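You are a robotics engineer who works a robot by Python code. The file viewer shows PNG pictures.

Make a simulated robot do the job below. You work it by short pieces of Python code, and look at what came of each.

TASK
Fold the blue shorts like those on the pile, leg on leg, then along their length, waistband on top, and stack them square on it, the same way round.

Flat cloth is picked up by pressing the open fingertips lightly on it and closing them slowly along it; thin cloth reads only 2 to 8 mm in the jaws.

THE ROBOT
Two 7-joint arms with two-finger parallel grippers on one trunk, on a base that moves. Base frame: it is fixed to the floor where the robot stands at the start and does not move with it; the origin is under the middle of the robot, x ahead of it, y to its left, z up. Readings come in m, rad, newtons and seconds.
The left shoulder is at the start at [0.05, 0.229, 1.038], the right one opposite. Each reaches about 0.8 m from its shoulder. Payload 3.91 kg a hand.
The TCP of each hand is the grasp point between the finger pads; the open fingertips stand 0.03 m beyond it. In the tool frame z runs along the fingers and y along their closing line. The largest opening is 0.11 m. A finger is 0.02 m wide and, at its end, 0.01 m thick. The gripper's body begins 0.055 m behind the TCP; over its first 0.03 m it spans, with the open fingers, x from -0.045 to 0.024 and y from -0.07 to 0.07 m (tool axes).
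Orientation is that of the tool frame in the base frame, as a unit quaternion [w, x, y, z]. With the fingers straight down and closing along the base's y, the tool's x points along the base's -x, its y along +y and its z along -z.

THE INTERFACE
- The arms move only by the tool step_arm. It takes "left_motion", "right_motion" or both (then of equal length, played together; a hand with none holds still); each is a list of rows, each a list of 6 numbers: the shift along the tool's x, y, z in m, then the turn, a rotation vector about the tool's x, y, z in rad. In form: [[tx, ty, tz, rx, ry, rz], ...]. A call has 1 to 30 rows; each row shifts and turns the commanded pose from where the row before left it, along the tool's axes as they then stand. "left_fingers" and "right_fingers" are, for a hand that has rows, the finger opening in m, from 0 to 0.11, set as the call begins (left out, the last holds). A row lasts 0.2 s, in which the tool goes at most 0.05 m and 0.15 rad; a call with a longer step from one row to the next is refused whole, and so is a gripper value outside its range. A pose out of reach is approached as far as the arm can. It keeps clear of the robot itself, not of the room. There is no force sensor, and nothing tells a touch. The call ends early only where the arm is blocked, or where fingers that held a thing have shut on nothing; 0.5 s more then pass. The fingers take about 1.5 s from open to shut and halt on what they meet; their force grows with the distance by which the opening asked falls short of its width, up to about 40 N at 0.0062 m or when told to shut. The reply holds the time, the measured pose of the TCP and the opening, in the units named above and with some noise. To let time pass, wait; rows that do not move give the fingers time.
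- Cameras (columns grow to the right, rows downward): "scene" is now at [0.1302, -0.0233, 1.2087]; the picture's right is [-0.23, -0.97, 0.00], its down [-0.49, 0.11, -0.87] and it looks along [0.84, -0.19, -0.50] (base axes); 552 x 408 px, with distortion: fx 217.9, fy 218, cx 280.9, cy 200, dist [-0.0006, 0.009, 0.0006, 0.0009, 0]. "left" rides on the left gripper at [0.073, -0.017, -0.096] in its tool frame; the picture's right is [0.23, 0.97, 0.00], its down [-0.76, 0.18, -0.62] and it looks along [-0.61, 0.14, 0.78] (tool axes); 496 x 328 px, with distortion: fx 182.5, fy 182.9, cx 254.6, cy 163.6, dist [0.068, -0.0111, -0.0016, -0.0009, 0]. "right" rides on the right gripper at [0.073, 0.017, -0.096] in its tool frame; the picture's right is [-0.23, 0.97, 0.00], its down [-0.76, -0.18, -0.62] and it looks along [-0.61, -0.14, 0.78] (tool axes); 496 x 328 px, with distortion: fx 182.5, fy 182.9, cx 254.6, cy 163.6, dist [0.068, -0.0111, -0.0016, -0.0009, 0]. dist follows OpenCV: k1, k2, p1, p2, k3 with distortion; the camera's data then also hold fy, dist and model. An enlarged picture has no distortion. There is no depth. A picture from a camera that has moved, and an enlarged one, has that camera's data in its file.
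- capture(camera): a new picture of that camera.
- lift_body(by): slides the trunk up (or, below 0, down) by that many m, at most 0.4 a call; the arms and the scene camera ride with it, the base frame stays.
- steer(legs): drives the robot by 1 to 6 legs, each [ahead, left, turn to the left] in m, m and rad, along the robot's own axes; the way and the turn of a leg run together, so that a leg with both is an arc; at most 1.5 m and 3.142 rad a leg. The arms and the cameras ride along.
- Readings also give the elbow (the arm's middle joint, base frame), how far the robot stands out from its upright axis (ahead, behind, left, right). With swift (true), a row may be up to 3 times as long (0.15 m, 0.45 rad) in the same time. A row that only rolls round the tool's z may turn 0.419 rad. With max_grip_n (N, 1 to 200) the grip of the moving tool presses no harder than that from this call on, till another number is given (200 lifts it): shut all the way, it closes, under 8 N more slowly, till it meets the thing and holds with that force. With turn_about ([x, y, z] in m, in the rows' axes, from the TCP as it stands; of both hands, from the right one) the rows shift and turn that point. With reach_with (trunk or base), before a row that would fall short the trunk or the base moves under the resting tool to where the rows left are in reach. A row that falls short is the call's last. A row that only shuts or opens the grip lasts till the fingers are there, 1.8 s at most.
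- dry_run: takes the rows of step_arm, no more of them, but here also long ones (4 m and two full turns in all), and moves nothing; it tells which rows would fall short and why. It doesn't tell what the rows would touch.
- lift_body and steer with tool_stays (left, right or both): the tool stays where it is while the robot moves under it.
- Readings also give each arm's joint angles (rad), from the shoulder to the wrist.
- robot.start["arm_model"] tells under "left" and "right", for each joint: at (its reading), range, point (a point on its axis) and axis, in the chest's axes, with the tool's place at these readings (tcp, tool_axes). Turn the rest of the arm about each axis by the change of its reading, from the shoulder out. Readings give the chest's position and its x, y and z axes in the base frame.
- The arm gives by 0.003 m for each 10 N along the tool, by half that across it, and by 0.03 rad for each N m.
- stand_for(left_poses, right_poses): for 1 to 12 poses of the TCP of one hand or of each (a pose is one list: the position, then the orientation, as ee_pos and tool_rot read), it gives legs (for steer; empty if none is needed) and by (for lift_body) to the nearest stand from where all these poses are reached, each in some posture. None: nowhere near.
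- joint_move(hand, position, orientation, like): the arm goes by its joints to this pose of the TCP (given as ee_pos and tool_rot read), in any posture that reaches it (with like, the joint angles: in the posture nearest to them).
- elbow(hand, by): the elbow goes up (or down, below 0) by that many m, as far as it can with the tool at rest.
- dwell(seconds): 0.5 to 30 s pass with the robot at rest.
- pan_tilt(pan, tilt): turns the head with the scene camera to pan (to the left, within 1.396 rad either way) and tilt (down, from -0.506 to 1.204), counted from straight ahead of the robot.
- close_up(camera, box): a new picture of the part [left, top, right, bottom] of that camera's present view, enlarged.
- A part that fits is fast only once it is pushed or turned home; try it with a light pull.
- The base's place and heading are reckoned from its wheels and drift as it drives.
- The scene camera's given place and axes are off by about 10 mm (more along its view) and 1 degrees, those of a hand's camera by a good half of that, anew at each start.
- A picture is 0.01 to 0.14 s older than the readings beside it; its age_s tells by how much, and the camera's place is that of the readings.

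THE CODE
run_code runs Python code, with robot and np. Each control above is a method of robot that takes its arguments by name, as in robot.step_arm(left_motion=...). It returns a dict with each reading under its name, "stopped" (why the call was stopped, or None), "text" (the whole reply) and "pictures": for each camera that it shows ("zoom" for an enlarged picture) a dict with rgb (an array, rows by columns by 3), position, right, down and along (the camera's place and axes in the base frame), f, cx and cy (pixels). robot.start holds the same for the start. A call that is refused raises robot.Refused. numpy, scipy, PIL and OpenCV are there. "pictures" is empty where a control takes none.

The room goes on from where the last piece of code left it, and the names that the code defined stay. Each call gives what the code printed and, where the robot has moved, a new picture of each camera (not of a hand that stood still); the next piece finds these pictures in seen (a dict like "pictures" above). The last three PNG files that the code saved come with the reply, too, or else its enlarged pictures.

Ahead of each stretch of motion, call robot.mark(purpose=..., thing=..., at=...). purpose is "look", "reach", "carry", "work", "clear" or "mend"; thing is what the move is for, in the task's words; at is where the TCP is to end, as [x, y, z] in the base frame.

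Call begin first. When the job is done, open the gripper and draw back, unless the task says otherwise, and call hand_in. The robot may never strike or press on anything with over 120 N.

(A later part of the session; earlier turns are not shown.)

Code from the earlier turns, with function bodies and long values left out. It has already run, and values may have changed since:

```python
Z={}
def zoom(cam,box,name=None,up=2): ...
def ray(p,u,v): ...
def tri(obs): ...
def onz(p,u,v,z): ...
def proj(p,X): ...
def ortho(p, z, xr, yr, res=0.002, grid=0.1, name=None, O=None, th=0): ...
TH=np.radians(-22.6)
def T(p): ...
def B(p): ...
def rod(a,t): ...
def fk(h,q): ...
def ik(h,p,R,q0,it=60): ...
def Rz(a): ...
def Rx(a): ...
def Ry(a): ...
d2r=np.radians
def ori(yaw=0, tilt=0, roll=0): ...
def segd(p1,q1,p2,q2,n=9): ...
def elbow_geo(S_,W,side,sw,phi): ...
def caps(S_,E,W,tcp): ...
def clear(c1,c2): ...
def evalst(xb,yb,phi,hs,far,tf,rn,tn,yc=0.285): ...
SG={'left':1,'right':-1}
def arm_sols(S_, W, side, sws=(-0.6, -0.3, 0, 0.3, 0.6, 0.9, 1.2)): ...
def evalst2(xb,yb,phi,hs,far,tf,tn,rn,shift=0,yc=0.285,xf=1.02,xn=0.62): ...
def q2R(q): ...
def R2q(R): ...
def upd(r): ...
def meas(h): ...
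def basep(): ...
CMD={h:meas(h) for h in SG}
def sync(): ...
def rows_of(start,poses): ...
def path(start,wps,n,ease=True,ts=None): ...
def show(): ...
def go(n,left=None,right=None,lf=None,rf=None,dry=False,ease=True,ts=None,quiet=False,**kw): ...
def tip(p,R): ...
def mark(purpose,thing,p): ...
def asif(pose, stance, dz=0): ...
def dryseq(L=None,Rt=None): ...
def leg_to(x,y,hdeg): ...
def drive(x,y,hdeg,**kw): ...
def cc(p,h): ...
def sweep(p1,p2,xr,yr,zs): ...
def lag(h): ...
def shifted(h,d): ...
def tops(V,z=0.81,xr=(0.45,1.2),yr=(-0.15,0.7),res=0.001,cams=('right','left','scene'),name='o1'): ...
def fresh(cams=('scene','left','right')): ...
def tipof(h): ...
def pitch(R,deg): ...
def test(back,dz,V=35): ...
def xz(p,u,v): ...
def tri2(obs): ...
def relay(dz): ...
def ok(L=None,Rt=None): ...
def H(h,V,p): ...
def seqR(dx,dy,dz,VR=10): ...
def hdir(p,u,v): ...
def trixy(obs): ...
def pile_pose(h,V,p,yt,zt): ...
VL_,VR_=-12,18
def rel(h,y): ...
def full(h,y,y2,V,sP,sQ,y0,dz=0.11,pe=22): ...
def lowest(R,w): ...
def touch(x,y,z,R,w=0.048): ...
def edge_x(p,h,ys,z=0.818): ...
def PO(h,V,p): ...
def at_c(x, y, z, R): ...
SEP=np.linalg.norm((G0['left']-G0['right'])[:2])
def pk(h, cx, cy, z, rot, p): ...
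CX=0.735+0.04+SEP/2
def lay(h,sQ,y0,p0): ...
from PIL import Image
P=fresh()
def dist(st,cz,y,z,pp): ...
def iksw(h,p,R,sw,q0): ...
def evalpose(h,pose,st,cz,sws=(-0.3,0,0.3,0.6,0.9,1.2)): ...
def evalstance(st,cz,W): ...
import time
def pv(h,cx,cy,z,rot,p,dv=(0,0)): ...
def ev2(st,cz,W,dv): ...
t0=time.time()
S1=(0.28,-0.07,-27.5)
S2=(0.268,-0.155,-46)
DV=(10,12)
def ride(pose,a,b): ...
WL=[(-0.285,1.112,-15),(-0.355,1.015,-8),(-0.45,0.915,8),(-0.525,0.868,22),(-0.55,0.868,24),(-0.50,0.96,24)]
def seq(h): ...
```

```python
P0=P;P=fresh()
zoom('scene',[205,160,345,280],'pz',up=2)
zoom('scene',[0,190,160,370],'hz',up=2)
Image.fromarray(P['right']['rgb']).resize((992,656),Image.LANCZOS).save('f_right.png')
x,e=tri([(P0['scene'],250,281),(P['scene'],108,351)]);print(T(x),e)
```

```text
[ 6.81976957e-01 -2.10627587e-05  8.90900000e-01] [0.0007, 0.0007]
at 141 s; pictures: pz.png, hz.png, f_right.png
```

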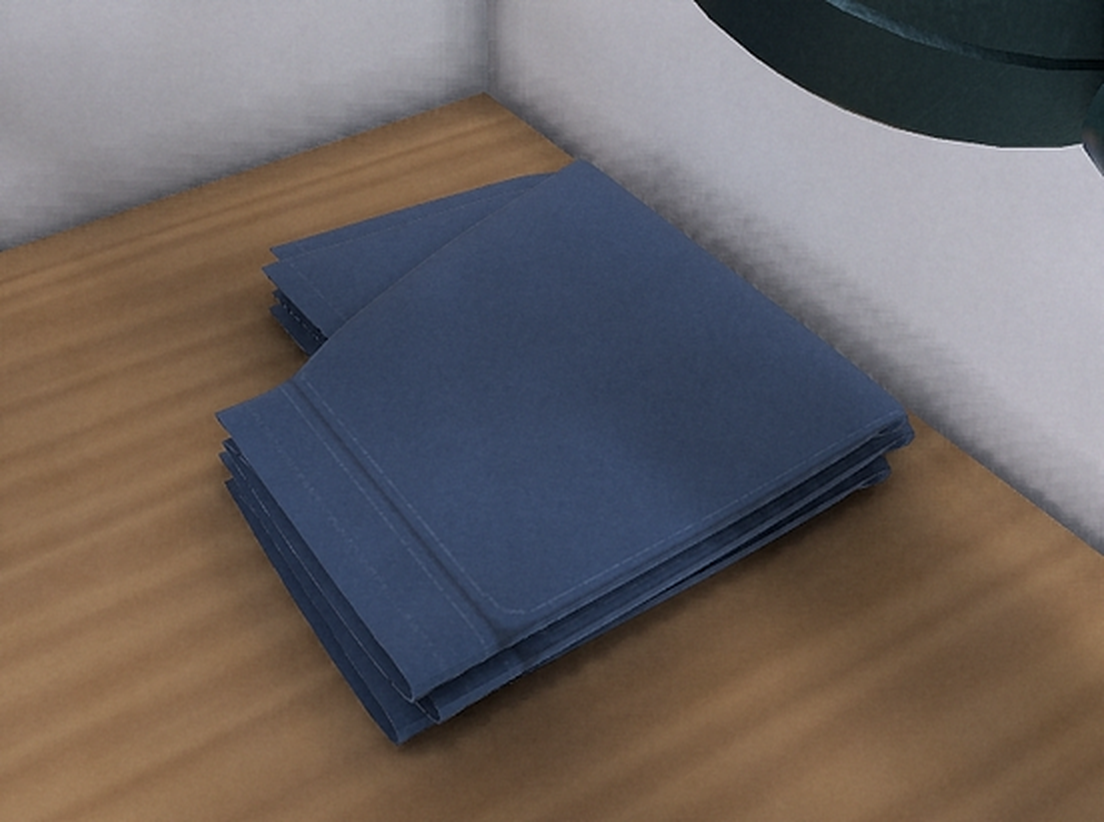

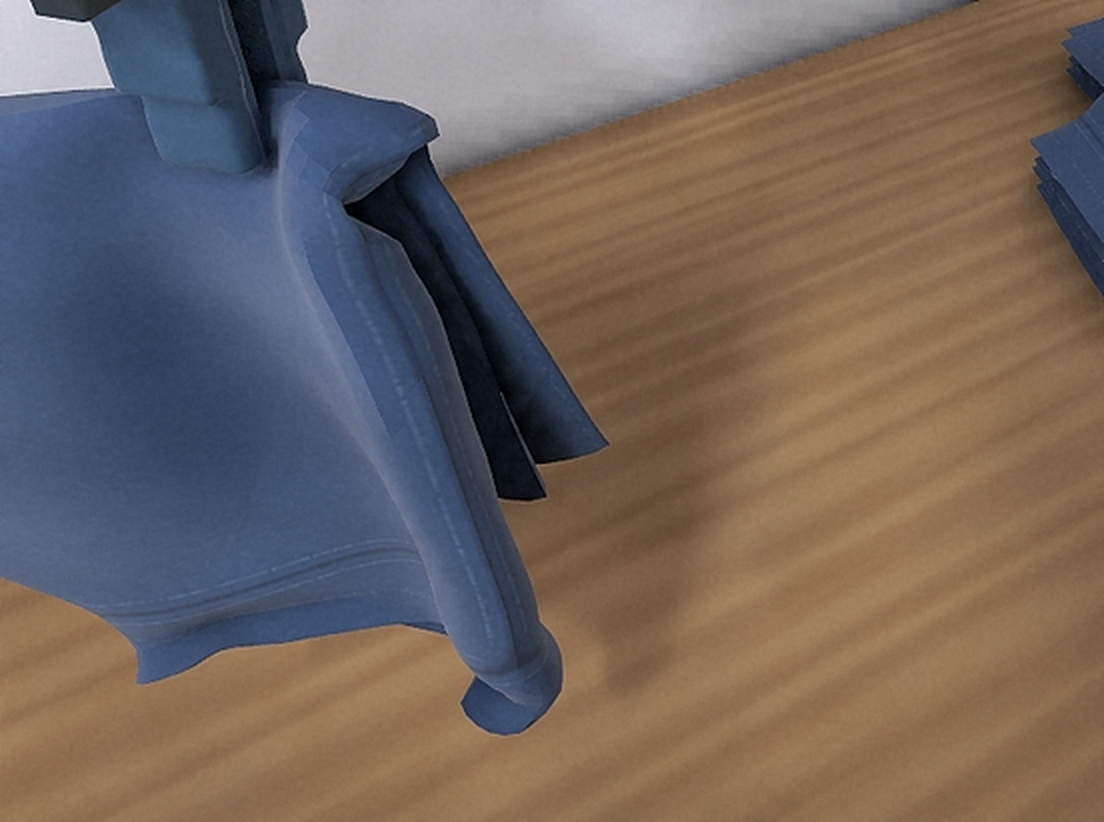

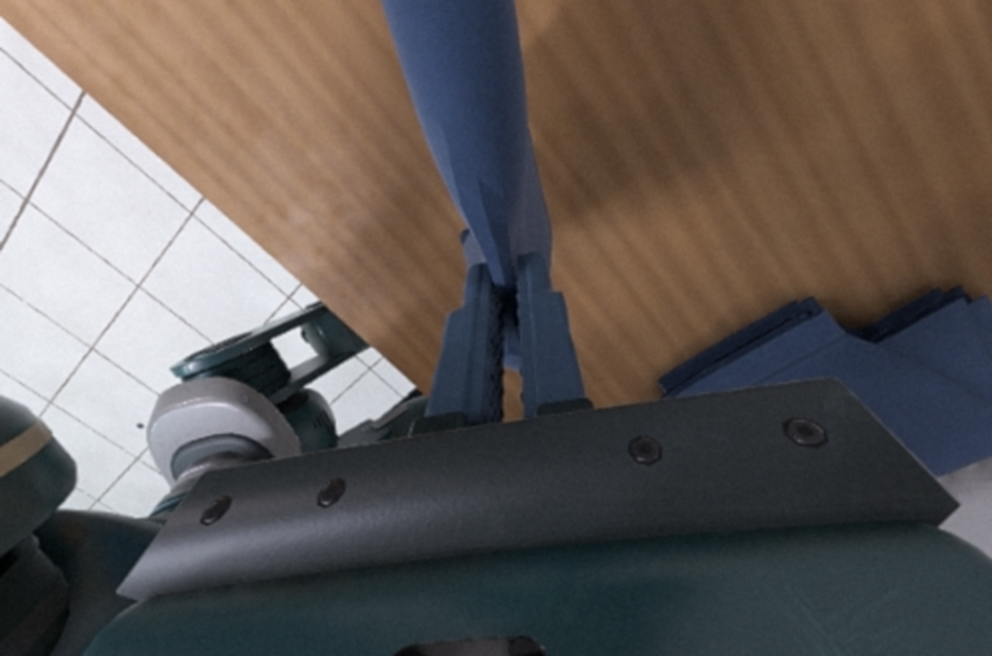

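```python
pz,hz=Z['pz'],Z['hz']
for n,(u,v) in dict(wfar=(216,412),wnear=(412,698),fnear=(906,414),ffar=(582,159),hem=(262,267)).items():
    print(n,[T(onz(pz,u/2,v/2,z)).round(3).tolist() for z in (0.845,0.855)])
print('bottom wnear',T(onz(pz,398/2,743/2,0.807)).round(3),'table corner',T(onz(pz,484/2,93/2,0.8055)).round(3))
tl,tr=[CMD[h][0]+0.03*CMD[h][1][:,2] for h in('left','right')];e=(tl-tr)/np.linalg.norm(tl-tr);nrm=np.cross([0,0,1],e)
def loc(x):d=T(x)-tr;return np.round([d@e,d@nrm,d[2]],3)
for n,a,b in(('wl',(371,546),(140,682)),('wr',(500,561),(505,733)),('foldR',(521,348),(438,132)),('tipR',(474,357),(210,170))):
    x,er=tri([(P0['scene'],a[0]/2,a[1]/2),(hz,b[0]/2,b[1]/2)]);print(n,loc(x),er)
# pile from the right hand's camera and the scene camera
pr=cc(P['right'],'right')
for n,a,b in(('wnear',(660,380),(412,698)),('wfar',(823,310),(216,412)),('hem',(968,297),(262,267))):
    x,er=tri([(pr,a[0]/2,a[1]/2),(pz,b[0]/2,b[1]/2)]);print(n,T(x).round(3),er)
zoom('right',[310,120,496,250],'rz',up=2)
tops(P,0.852,(0.65,1.1),(-0.65,-0.2),0.0008,cams=('right','scene'),name='o1')
```

```text
wfar [[0.926, -0.315, 0.845], [0.914, -0.311, 0.855]]
wnear [[0.727, -0.305, 0.845], [0.72, -0.301, 0.855]]
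fnear [[0.733, -0.576, 0.845], [0.725, -0.567, 0.855]]
ffar [[1.01, -0.589, 0.845], [0.997, -0.579, 0.855]]
hem [[1.021, -0.385, 0.845], [1.007, -0.38, 0.855]]
bottom wnear [ 0.739 -0.302  0.807] table corner [ 1.176 -0.624  0.806]
wl [ 0.141  0.052 -0.215] [0.0021, 0.0021]
wr [-0.001  0.082 -0.222] [0.002, 0.002]
foldR [-0.038  0.005 -0.001] [0.0006, 0.0006]
tipR [0.004 0.029 0.007] [0.001, 0.001]
wnear [ 0.747 -0.312  0.814] [0.0039, 0.0039]
wfar [ 0.918 -0.314  0.853] [0.0019, 0.0019]
hem [ 1.018 -0.385  0.85 ] [0.0027, 0.0027]
at 141 s; pictures: rz.png, o1.png
```

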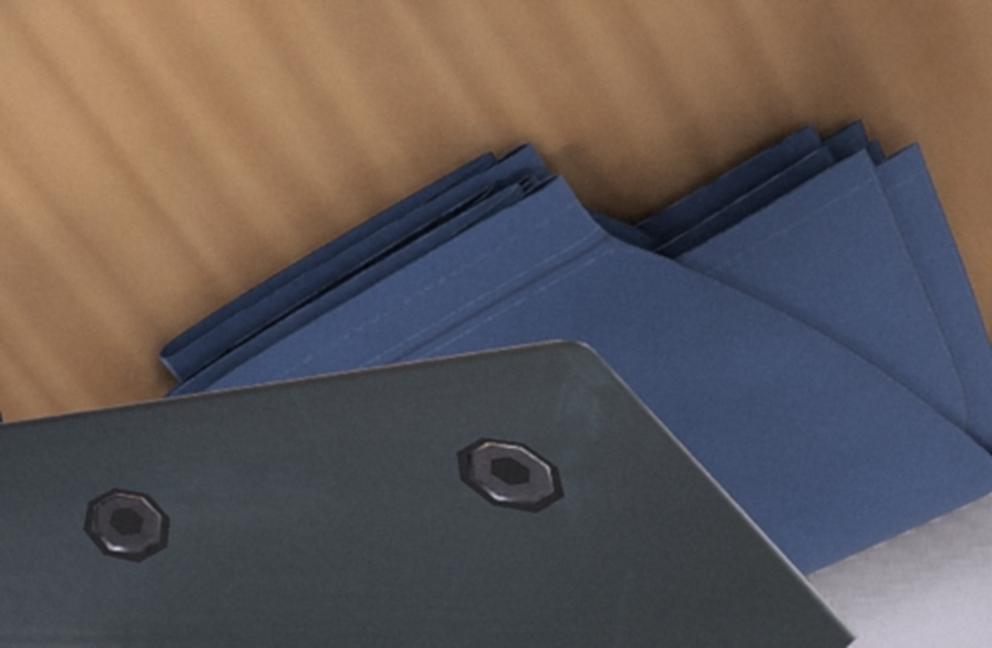

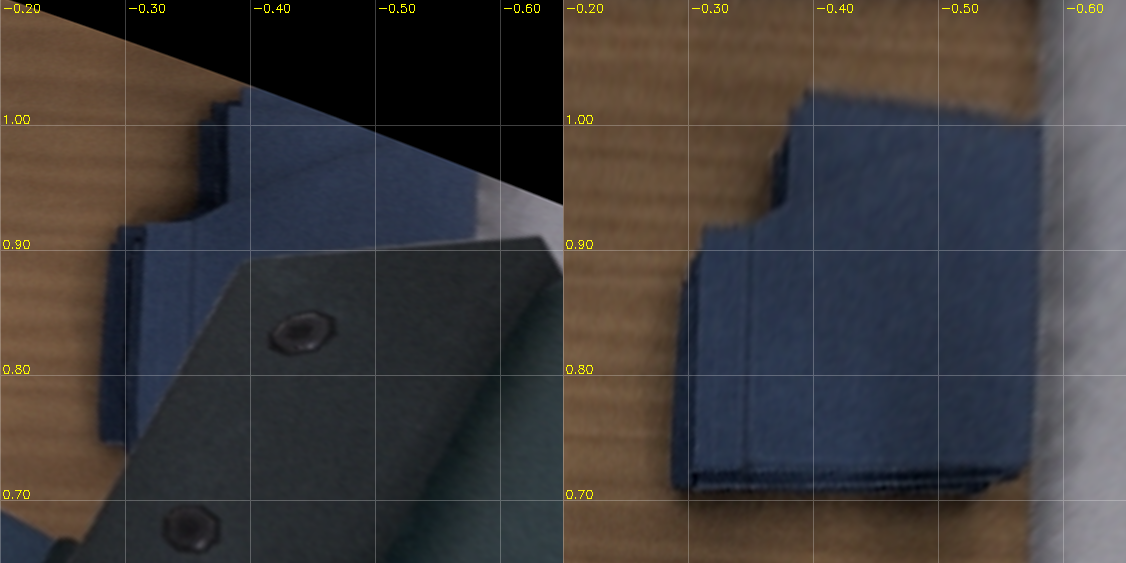

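```python
S2=(0.268,-0.168,-46)
mark('carry','blue shorts',(0.87,-0.535,0.89))
r=drive(*S2)
```

```text
left p [ 0.8594 -0.173   1.1364] err [0. 0. 0.] rot err 0.000 w 0.0106 q [2.258, 1.192, -1.866, 1.71, -1.487, 1.967, -1.173] elb [0.743 0.073 1.226]
right p [ 0.7168 -0.2975  1.137 ] err [0. 0. 0.] rot err 0.000 w 0.0079 q [1.965, -0.356, -1.482, 0.904, -1.168, 1.449, -0.215] elb [ 0.406 -0.46   1.257]
base [ 0.263 -0.164 -0.811] chest z 1.1462 t 142.8 stopped None [0.47, 0.3, 0.58, 0.3]
at 143 s; pictures: scene, right, left
```

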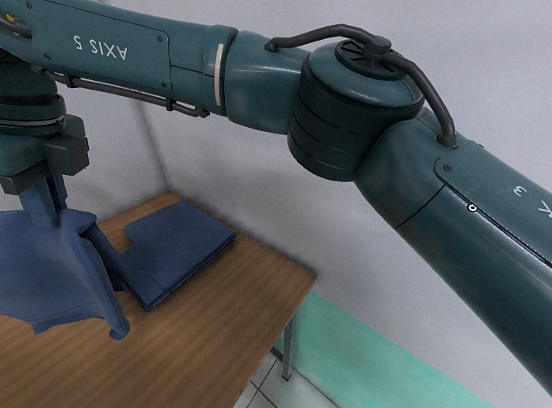

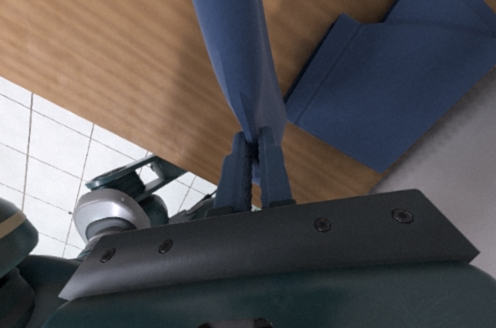

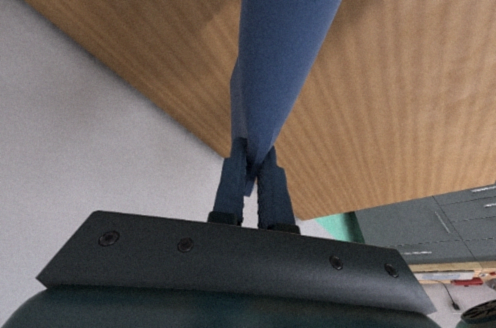

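```python
P1=P;P=fresh()
zoom('right',[270,0,496,200],'rz',up=2)
zoom('scene',[100,180,260,320],'pz',up=2)
tops(P,0.851,(0.65,1.1),(-0.70,-0.2),0.0008,cams=('right','scene'),name='o1')
```

```text
at 146 s; pictures: rz.png, pz.png, o1.png
```

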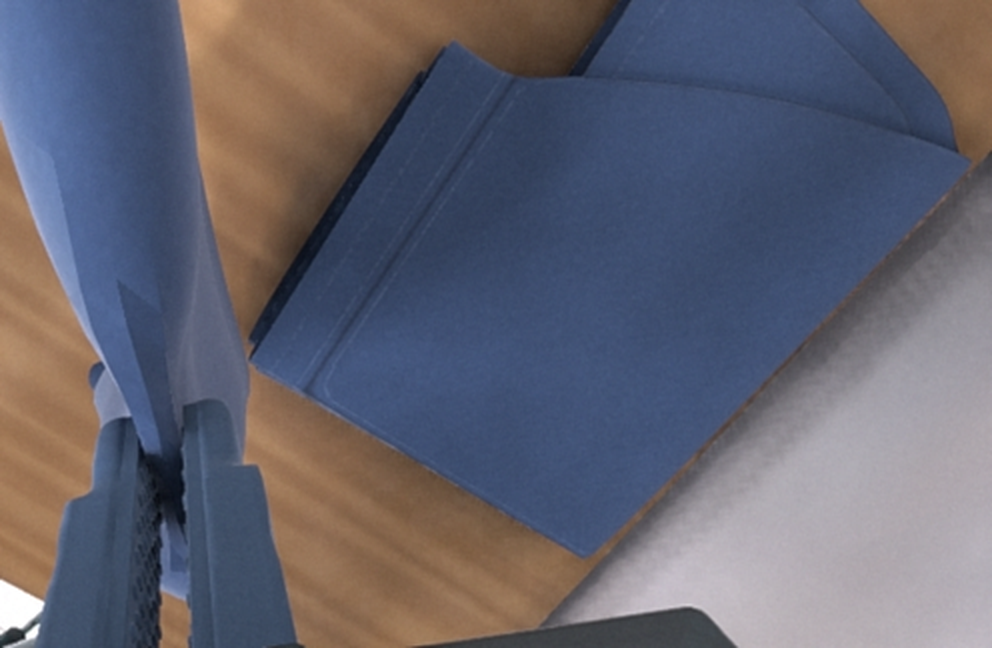

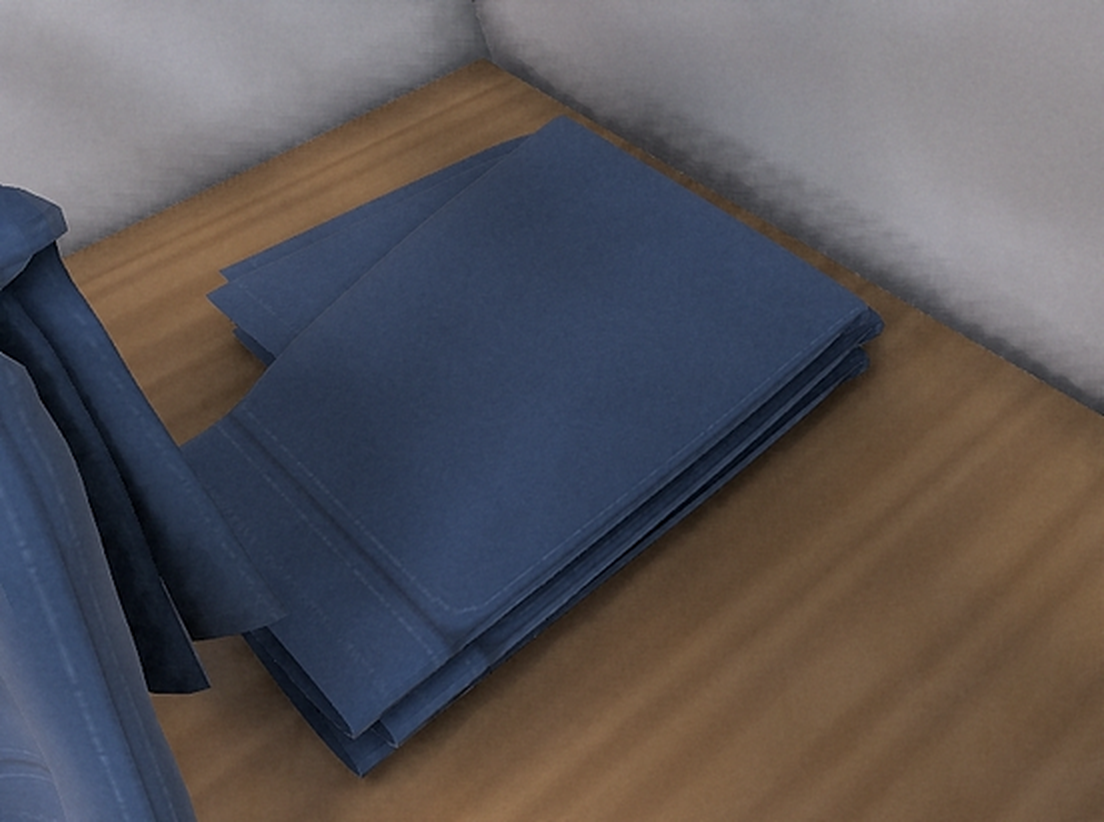

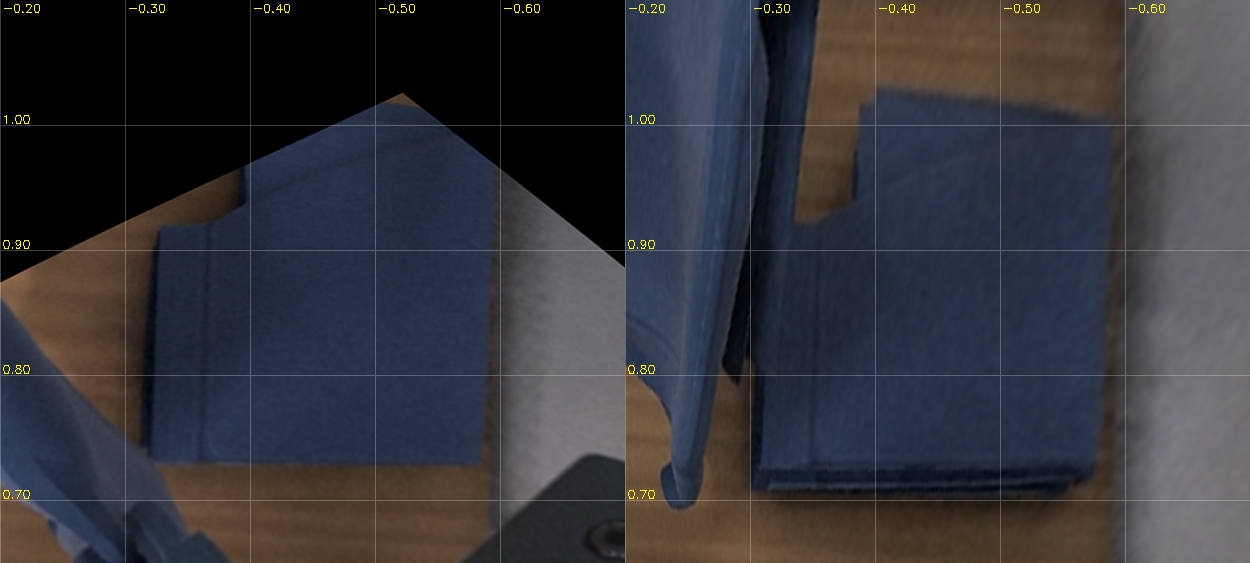

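```python
CX=0.867;ROT=-91.5
WL=[(-0.335,1.10,-15,(8,10)),(-0.375,1.02,-12,(9,10)),(-0.46,0.935,6,(12,10)),(-0.552,0.876,28,(14,10)),(-0.578,0.893,37,(14,10)),(-0.54,0.98,37,(14,10))]
def LP(h,w): return pv(h,CX,w[0],w[1],ROT,w[2],w[3])
dryseq([LP('left',w) for w in WL],[LP('right',w) for w in WL])
b=basep();st=(b[0],b[1],np.degrees(b[2]))
for w in WL:
    print(w[0],[np.round(a,2).tolist() for a in evalpose('right',LP('right',w),st,1.146,sws=(0,0.3,0.6))],[np.round(a[1:3],2).tolist() for a in evalpose('left',LP('left',w),st,1.146,sws=(0,0.3,0.6))])
go(12,[LP('left',WL[0])],[LP('right',WL[0])],dry=True);
```

```text
every row is in reach
-0.335 [[0.0, 0.14, 2.0, -0.5], [0.3, 0.15, 2.0, -0.49], [0.6, 0.13, 2.0, -0.47]] [[0.14, 6.0], [0.27, 6.0], [0.28, 3.0]]
-0.375 [[0.0, 0.23, 2.0, -0.52], [0.3, 0.22, 2.0, -0.52], [0.6, 0.18, 2.0, -0.5]] [[0.29, 6.0], [0.42, 6.0], [0.32, 3.0]]
-0.46 [[0.0, 0.26, 2.0, -0.53], [0.3, 0.24, 2.0, -0.53], [0.6, 0.19, 2.0, -0.51]] [[0.7, 6.0], [0.66, 3.0], [0.34, 3.0]]
-0.552 [[0.0, 0.26, 2.0, -0.53], [0.3, 0.23, 2.0, -0.53], [0.6, 0.16, 2.0, -0.51]] [[0.65, 4.0], [0.65, 4.0], [0.37, 3.0]]
-0.578 [[0.0, 0.26, 2.0, -0.53], [0.3, 0.23, 2.0, -0.53], [0.6, 0.16, 2.0, -0.51]] [[0.64, 4.0], [0.64, 4.0], [0.37, 3.0]]
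-0.54 [[0.0, 0.23, 2.0, -0.53], [0.3, 0.21, 2.0, -0.52], [0.6, 0.16, 2.0, -0.5]] [[0.95, 2.0], [0.65, 3.0], [0.32, 3.0]]
left max step 0.02 0.083
right max step 0.006 0.085
every row is in reach
at 147 s; pictures: scene
```

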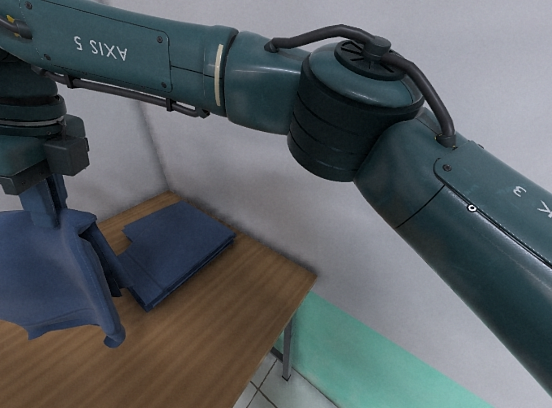

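```python
tl,tr=[CMD[h][0]+0.03*CMD[h][1][:,2] for h in('left','right')];c0=(tl+tr)/2;d=tl-tr;r0=np.degrees(np.arctan2(d[1],d[0]))-90
print(c0,r0,np.linalg.norm(d))
mark('carry','blue shorts',(CX,-0.335,1.13))
upd(robot.pan_tilt(pan=0.50,tilt=0.62))
def mid(h,s): return pv(h,c0[0]+(CX-c0[0])*s,c0[1]+(-0.335-c0[1])*s,c0[2]+(1.10-c0[2])*s,r0+(ROT-r0)*s,-15*s,(8*s,10*s))
r=go(13,[mid('left',s) for s in (.25,.5,.75,1)],[mid('right',s) for s in (.25,.5,.75,1)])
```

```text
[ 0.7940256  -0.23002488  1.10780169] -49.03317555930513 0.18656386494055796
left p [ 0.9503 -0.3446  1.1268] err [-0.0007 -0.0001 -0.0004] rot err 0.006 w 0.0081 q [1.991, 0.555, -1.895, 0.935, -1.669, 1.766, -2.133] elb [ 0.747 -0.126  1.252]
right p [ 0.7576 -0.339   1.1252] err [-0.0007  0.     -0.0004] rot err 0.004 w 0.0077 q [1.932, -0.239, -1.581, 1.021, -1.246, 1.122, 0.562] elb [ 0.393 -0.496  1.251]
base [ 0.263 -0.164 -0.811] chest z 1.1462 t 151.8 stopped None [0.65, 0.3, 0.44, 0.3]
at 152 s; pictures: scene, right, left
```

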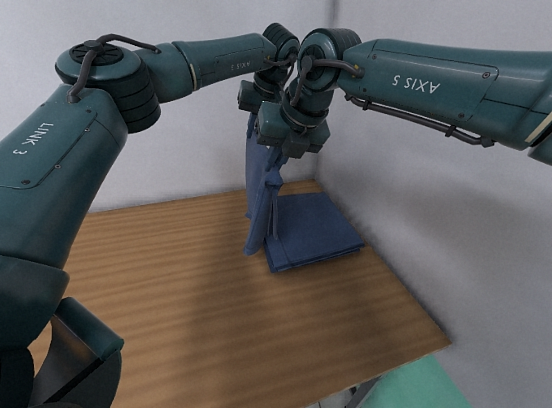

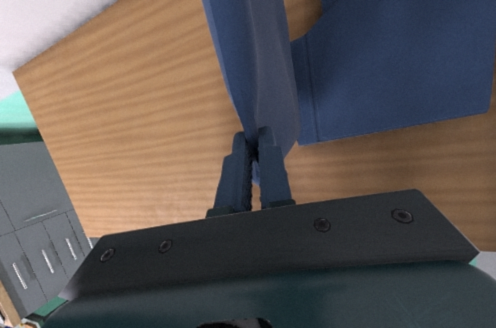

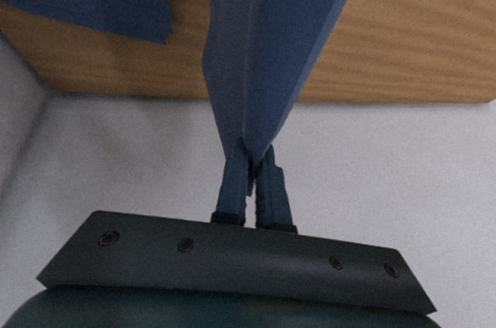

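```python
P=fresh()
zoom('scene',[200,95,380,285],'a',up=2)
zoom('left',[170,0,360,230],'b',up=2)
zoom('right',[170,0,400,230],'c',up=2)
```

```text
at 153 s; pictures: a.png, b.png, c.png
```

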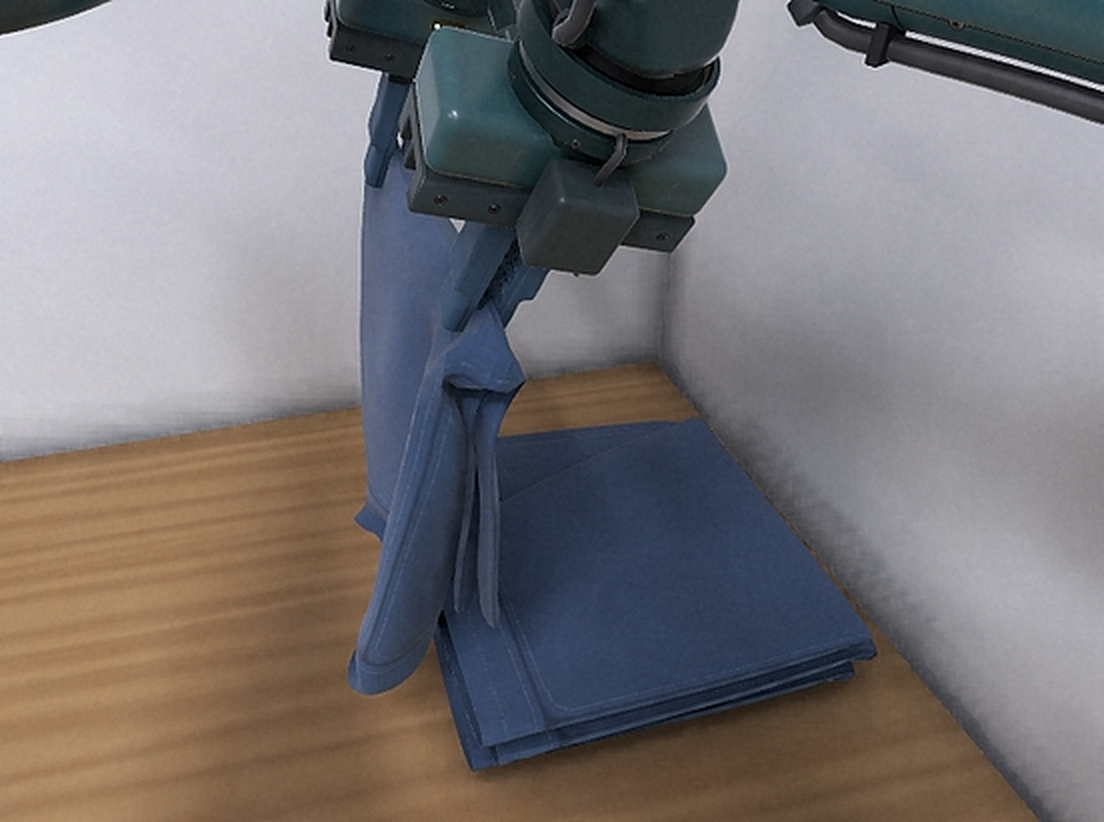

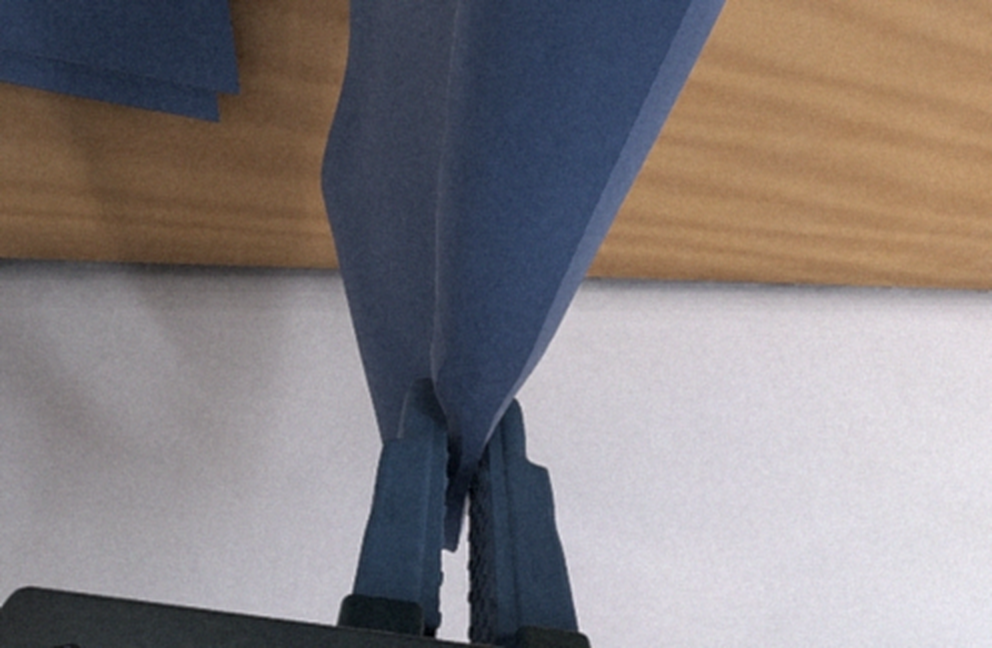

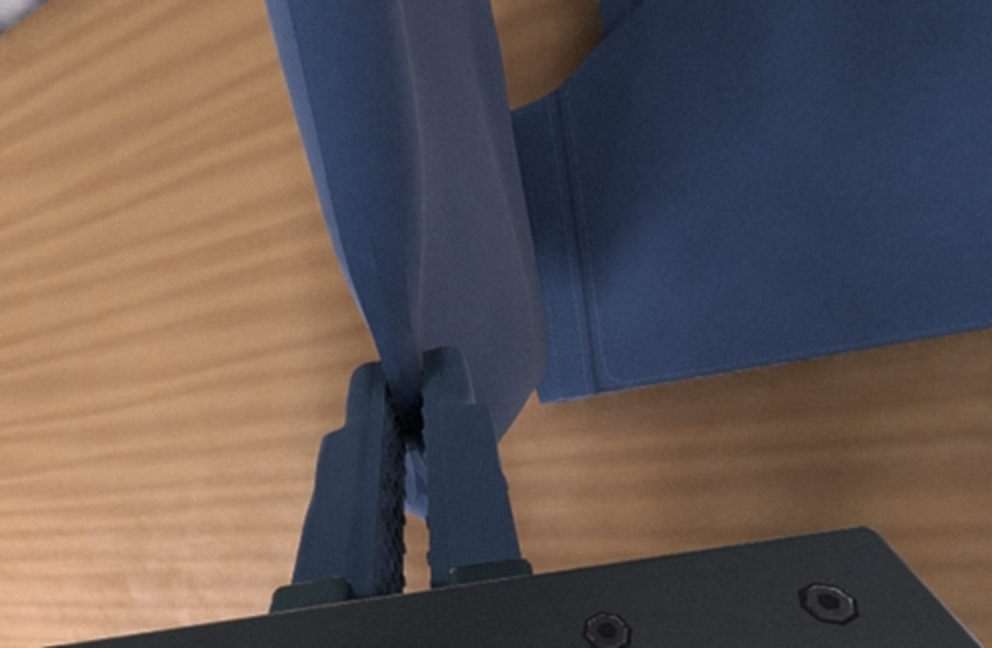

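```python
def onx(p,u,v,x):
    o,d=ray(p,u/2,v/2);o=T(o);d=T(d);return (o+d*(x-o[0])/d[0]).round(3)
a=Z['a']
for n,u,v,xs in(('hem1',460,612,(0.735,0.75)),('hem2',491,626,(0.735,0.75)),('waistnear',368,694,(0.74,0.77)),('waistfar',355,520,(0.90,0.92)),('tip',455,331,(0.765,0.775)),('foldcorner',525,381,(0.73,0.74)),('pile w',482,745,(0.725,0.73)),('pile f',868,640,(0.725,0.73))):
    print(n,[onx(a,u,v,x).tolist() for x in xs])
```

```text
hem1 [[0.735, -0.302, 0.944], [0.75, -0.306, 0.928]]
hem2 [[0.735, -0.319, 0.928], [0.75, -0.324, 0.912]]
waistnear [[0.74, -0.248, 0.892], [0.77, -0.251, 0.857]]
waistfar [[0.9, -0.269, 0.887], [0.92, -0.271, 0.87]]
tip [[0.765, -0.313, 1.096], [0.775, -0.316, 1.091]]
foldcorner [[0.73, -0.336, 1.085], [0.74, -0.339, 1.078]]
pile w [[0.725, -0.309, 0.841], [0.73, -0.311, 0.834]]
pile f [[0.725, -0.577, 0.843], [0.73, -0.582, 0.836]]
at 153 s; pictures: none, as the robot has not moved
```

```python
mark('carry','blue shorts',(CX,-0.54,0.90))
WA=[(-0.367,1.065,-15,(8,10)),(-0.39,1.022,-13,(9,10)),(-0.455,0.945,2,(11,10)),(-0.505,0.905,15,(13,10))]
r=go(15,[LP('left',w) for w in WA],[LP('right',w) for w in WA])
P=fresh()
zoom('scene',[220,150,400,300],'a',up=2)
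```

```text
left p [ 0.9475 -0.5     0.9317] err [-0.0014  0.0001  0.0004] rot err 0.006 w 0.0077 q [1.593, 0.405, -1.845, 0.817, -1.733, 1.014, -1.778] elb [ 0.744 -0.184  1.147]
right p [ 0.7575 -0.4953  0.931 ] err [-0.0012 -0.      0.0004] rot err 0.003 w 0.0076 q [1.724, -0.176, -2.023, 1.072, -1.696, 0.902, 0.546] elb [ 0.392 -0.527  1.184]
base [ 0.263 -0.164 -0.811] chest z 1.1461 t 156.7 stopped None [0.74, 0.3, 0.4, 0.3]
at 157 s; pictures: scene, right, left, a.png
```

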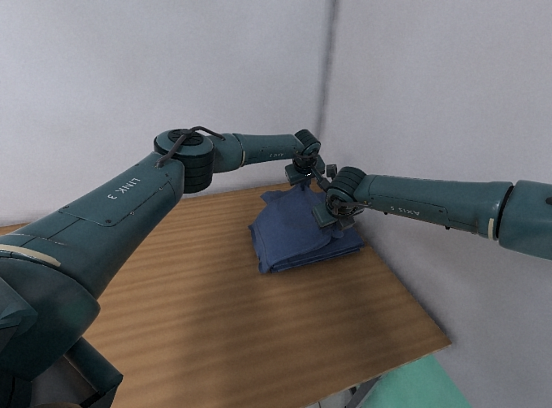

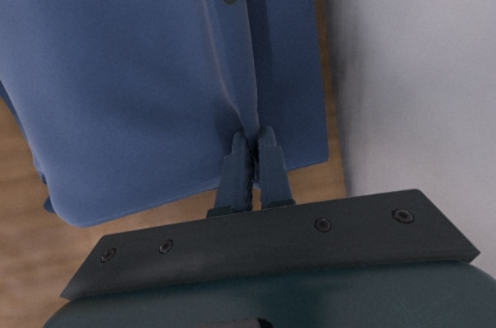

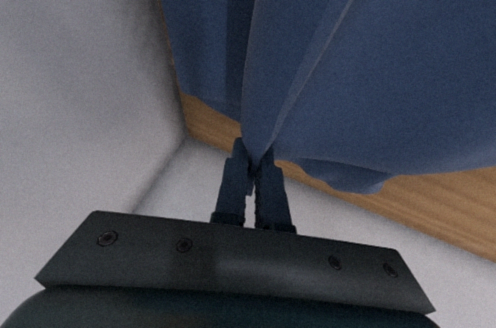

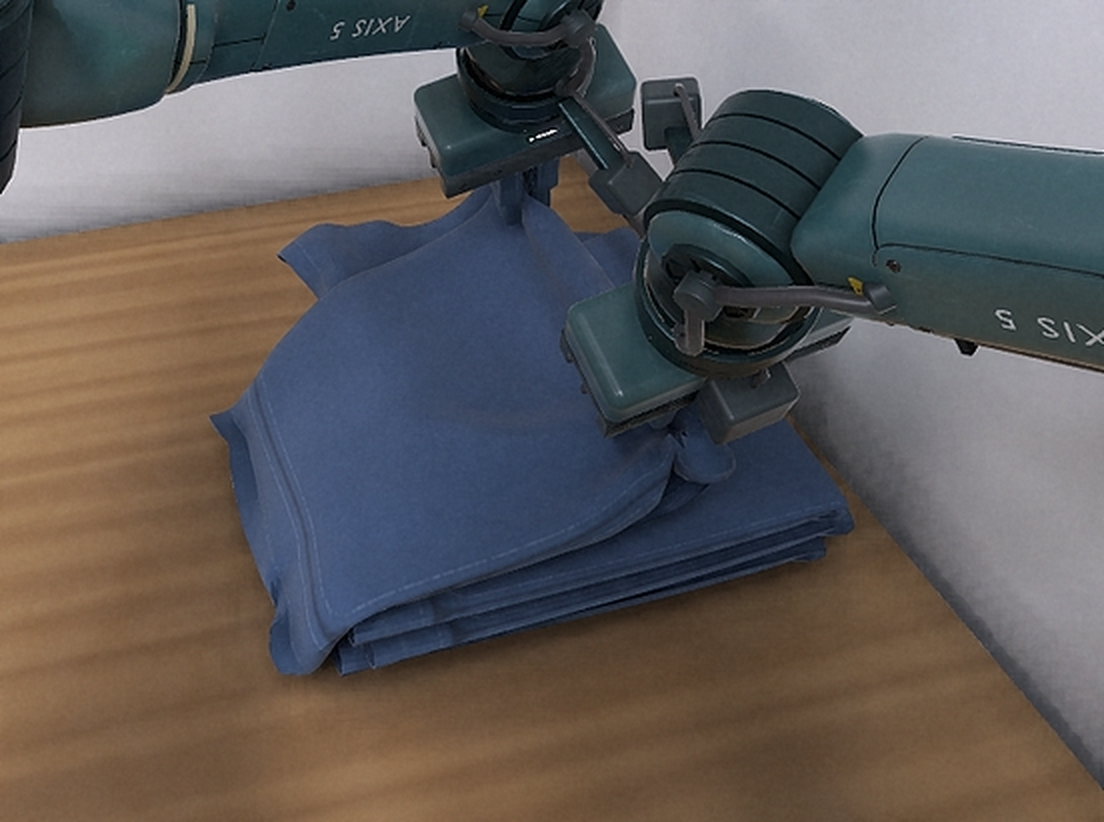

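```python
a=Z['a']
for n,u,v,zs in(('wnear',300,674,(0.825,0.84,0.855)),('wnear2',270,650,(0.83,0.845,0.86)),('wfar',211,416,(0.85,0.865,0.88)),('hem',277,256,(0.855,0.865)),('seam near',330,640,(0.855,0.865)),('seam far',255,385,(0.86,0.875)),('edge mid',540,556,(0.865,0.875)),('pile wn',355,644,(0.84,0.85)),('pile f',842,512,(0.84,0.85))):
    print(n,[T(onz(a,u/2,v/2,z)).round(3).tolist() for z in zs])
o=[ortho(a,0.86,(0.65,1.1),(-0.68,-0.2),0.0008,th=TH,grid=0.05),ortho(cc(P['right'],'right'),0.86,(0.65,1.1),(-0.68,-0.2),0.0008,th=TH,grid=0.05)]
Image.fromarray(np.hstack(o)).save('o1.png')
```

```text
wnear [[0.727, -0.283, 0.825], [0.717, -0.281, 0.84], [0.706, -0.279, 0.855]]
wnear2 [[0.741, -0.272, 0.83], [0.73, -0.27, 0.845], [0.719, -0.269, 0.86]]
wfar [[0.891, -0.274, 0.85], [0.874, -0.272, 0.865], [0.857, -0.271, 0.88]]
hem [[1.027, -0.345, 0.855], [1.013, -0.342, 0.865]]
seam near [[0.719, -0.297, 0.855], [0.712, -0.295, 0.865]]
seam far [[0.897, -0.302, 0.86], [0.88, -0.299, 0.875]]
edge mid [[0.727, -0.403, 0.865], [0.72, -0.399, 0.875]]
pile wn [[0.725, -0.31, 0.84], [0.717, -0.308, 0.85]]
pile f [[0.726, -0.577, 0.84], [0.718, -0.569, 0.85]]
at 157 s; pictures: o1.png
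```

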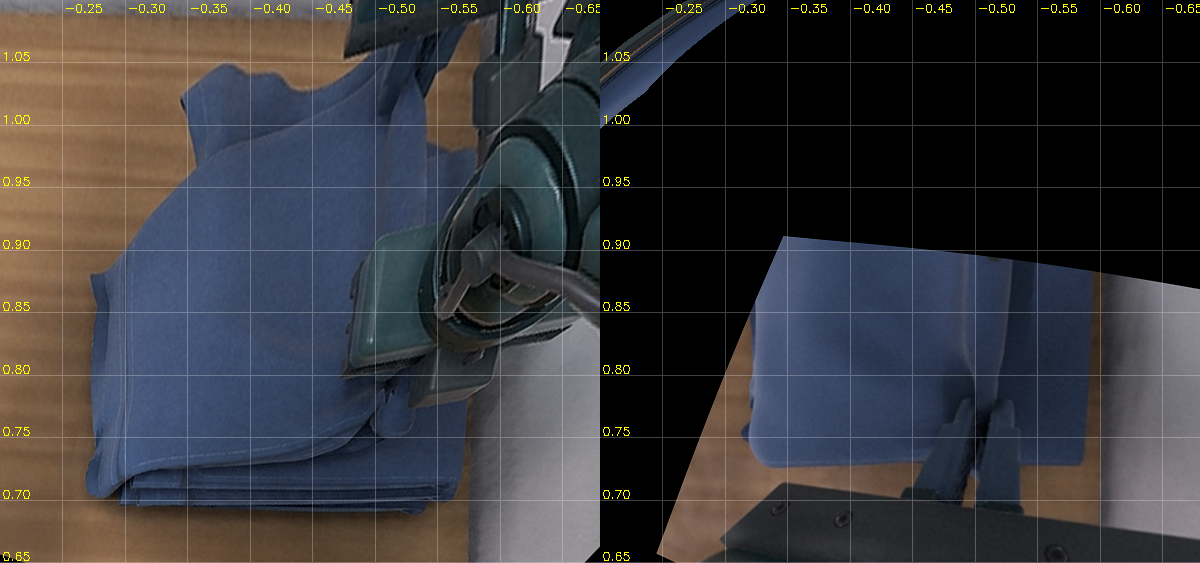

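```python
mark('carry','blue shorts',(CX,-0.548,0.905))
WB=[(-0.54,0.896,22,(14,10)),(-0.561,0.884,28,(14,10))]
print(ok([LP('left',w) for w in WB],[LP('right',w) for w in WB]))
r=go(7,[LP('left',w) for w in WB],[LP('right',w) for w in WB])
P=fresh()
a=zoom('scene',[220,150,400,300],'a',up=2)
o=[ortho(a,0.86,(0.65,1.1),(-0.68,-0.2),0.0008,th=TH,grid=0.05),ortho(cc(P['right'],'right'),0.86,(0.65,1.1),(-0.68,-0.2),0.0008,th=TH,grid=0.05)]
Image.fromarray(np.hstack(o)).save('o1.png')
```

```text
ok
left p [ 0.947  -0.5512  0.9085] err [-0.0016 -0.0007  0.0007] rot err 0.005 w 0.0077 q [1.489, 0.314, -1.785, 0.661, -1.738, 0.761, -1.744] elb [ 0.729 -0.208  1.119]
right p [ 0.7574 -0.5456  0.9071] err [-0.0014  0.0001 -0.0003] rot err 0.003 w 0.0076 q [1.672, -0.201, -2.122, 1.004, -1.897, 0.915, 0.572] elb [ 0.397 -0.523  1.168]
base [ 0.263 -0.164 -0.811] chest z 1.1478 t 158.7 stopped None [0.78, 0.3, 0.37, 0.3]
at 159 s; pictures: scene, right, left, a.png, o1.png
```

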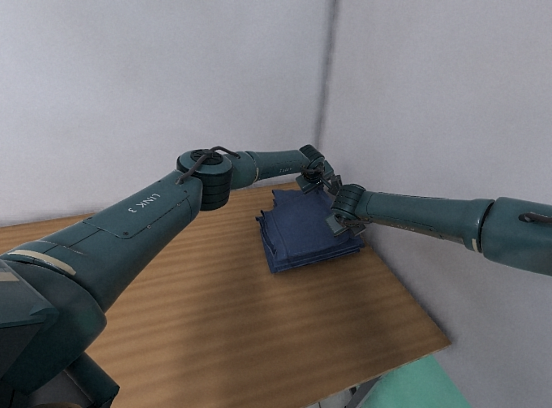

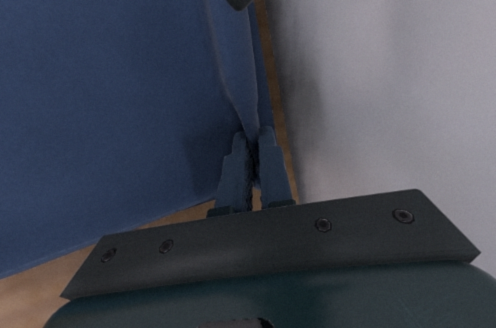

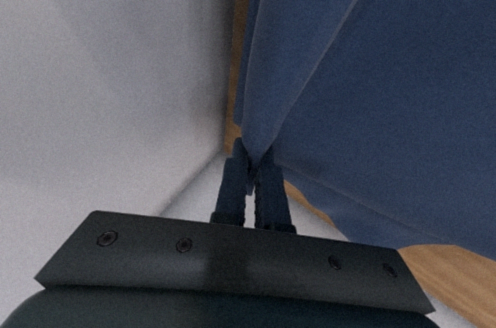

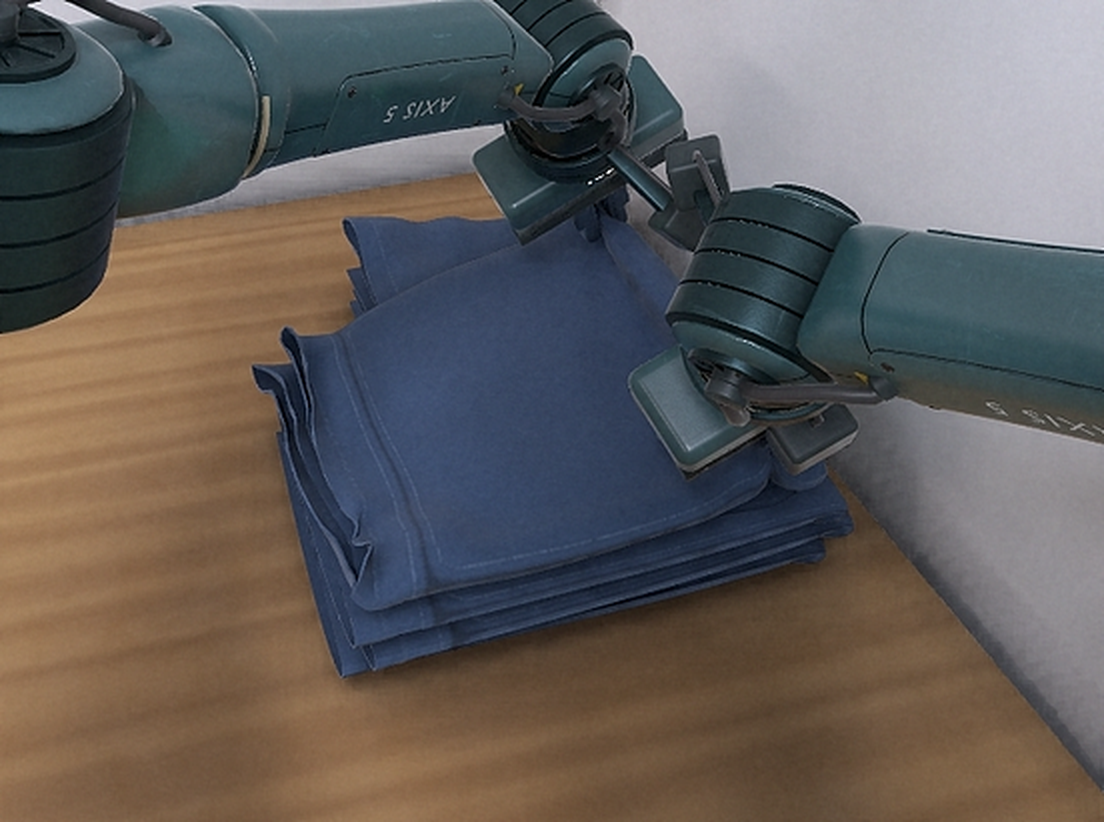

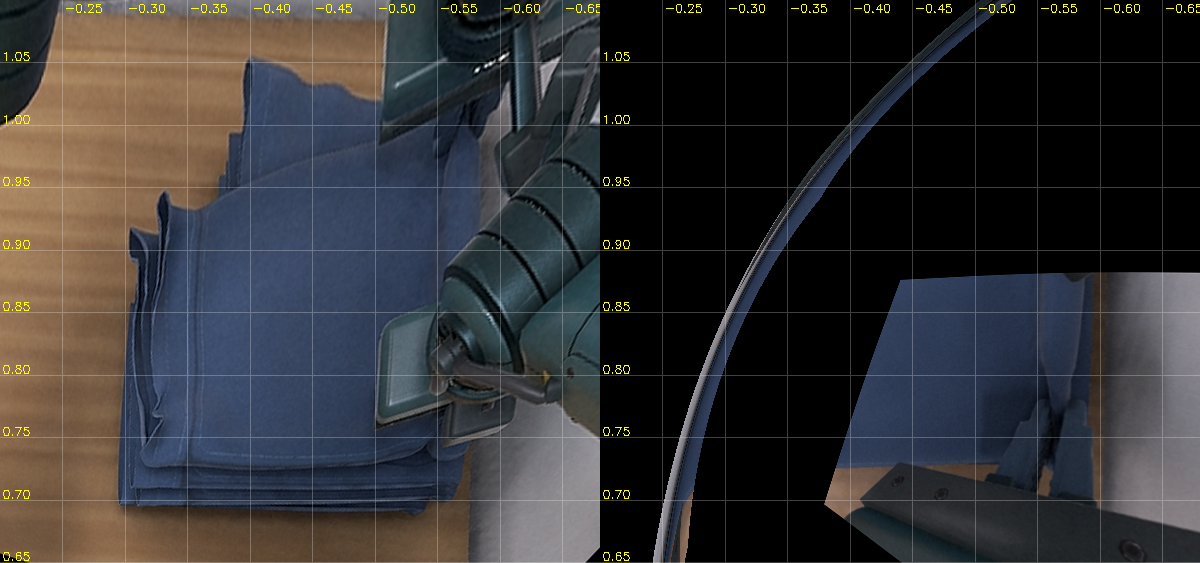

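```python
mark('clear','blue shorts',(CX,-0.50,1.04))
w1=(-0.574,0.891,31,(14,10));w2=(-0.576,0.935,34,(14,10));w3=(-0.51,1.02,28,(12,8))
print(ok([LP('left',w) for w in (w1,w2,w3)],[LP('right',w) for w in (w1,w2,w3)]))
r=go(14,[LP('left',w) for w in (w1,w2,w3)],[LP('right',w) for w in (w1,w2,w3)],lf=0.048,rf=0.048,ts=[0,0.36,0.64,1],ease=False)
P=fresh()
a=zoom('scene',[235,165,385,290],'a',up=2)
o=[ortho(a,0.865,(0.65,1.1),(-0.68,-0.2),0.0008,th=TH,grid=0.05),ortho(cc(P['right'],'right'),0.865,(0.65,1.1),(-0.68,-0.2),0.0008,th=TH,grid=0.05)]
Image.fromarray(np.hstack(o)).save('o1.png')
```

```text
ok
left p [ 0.9489 -0.4996  1.0443] err [-0.0007 -0.0003  0.0001] rot err 0.002 w 0.0479 q [1.747, 0.557, -1.738, 1.002, -1.688, 1.016, -1.738] elb [ 0.758 -0.138  1.189]
right p [ 0.7584 -0.4943  1.0447] err [-0.0014  0.0002  0.0009] rot err 0.004 w 0.0475 q [1.89, -0.225, -1.873, 1.051, -1.756, 1.21, 0.463] elb [ 0.394 -0.506  1.232]
base [ 0.263 -0.164 -0.811] chest z 1.1439 t 162.0 stopped None [0.76, 0.3, 0.44, 0.3]
at 162 s; pictures: scene, right, left, a.png, o1.png
```

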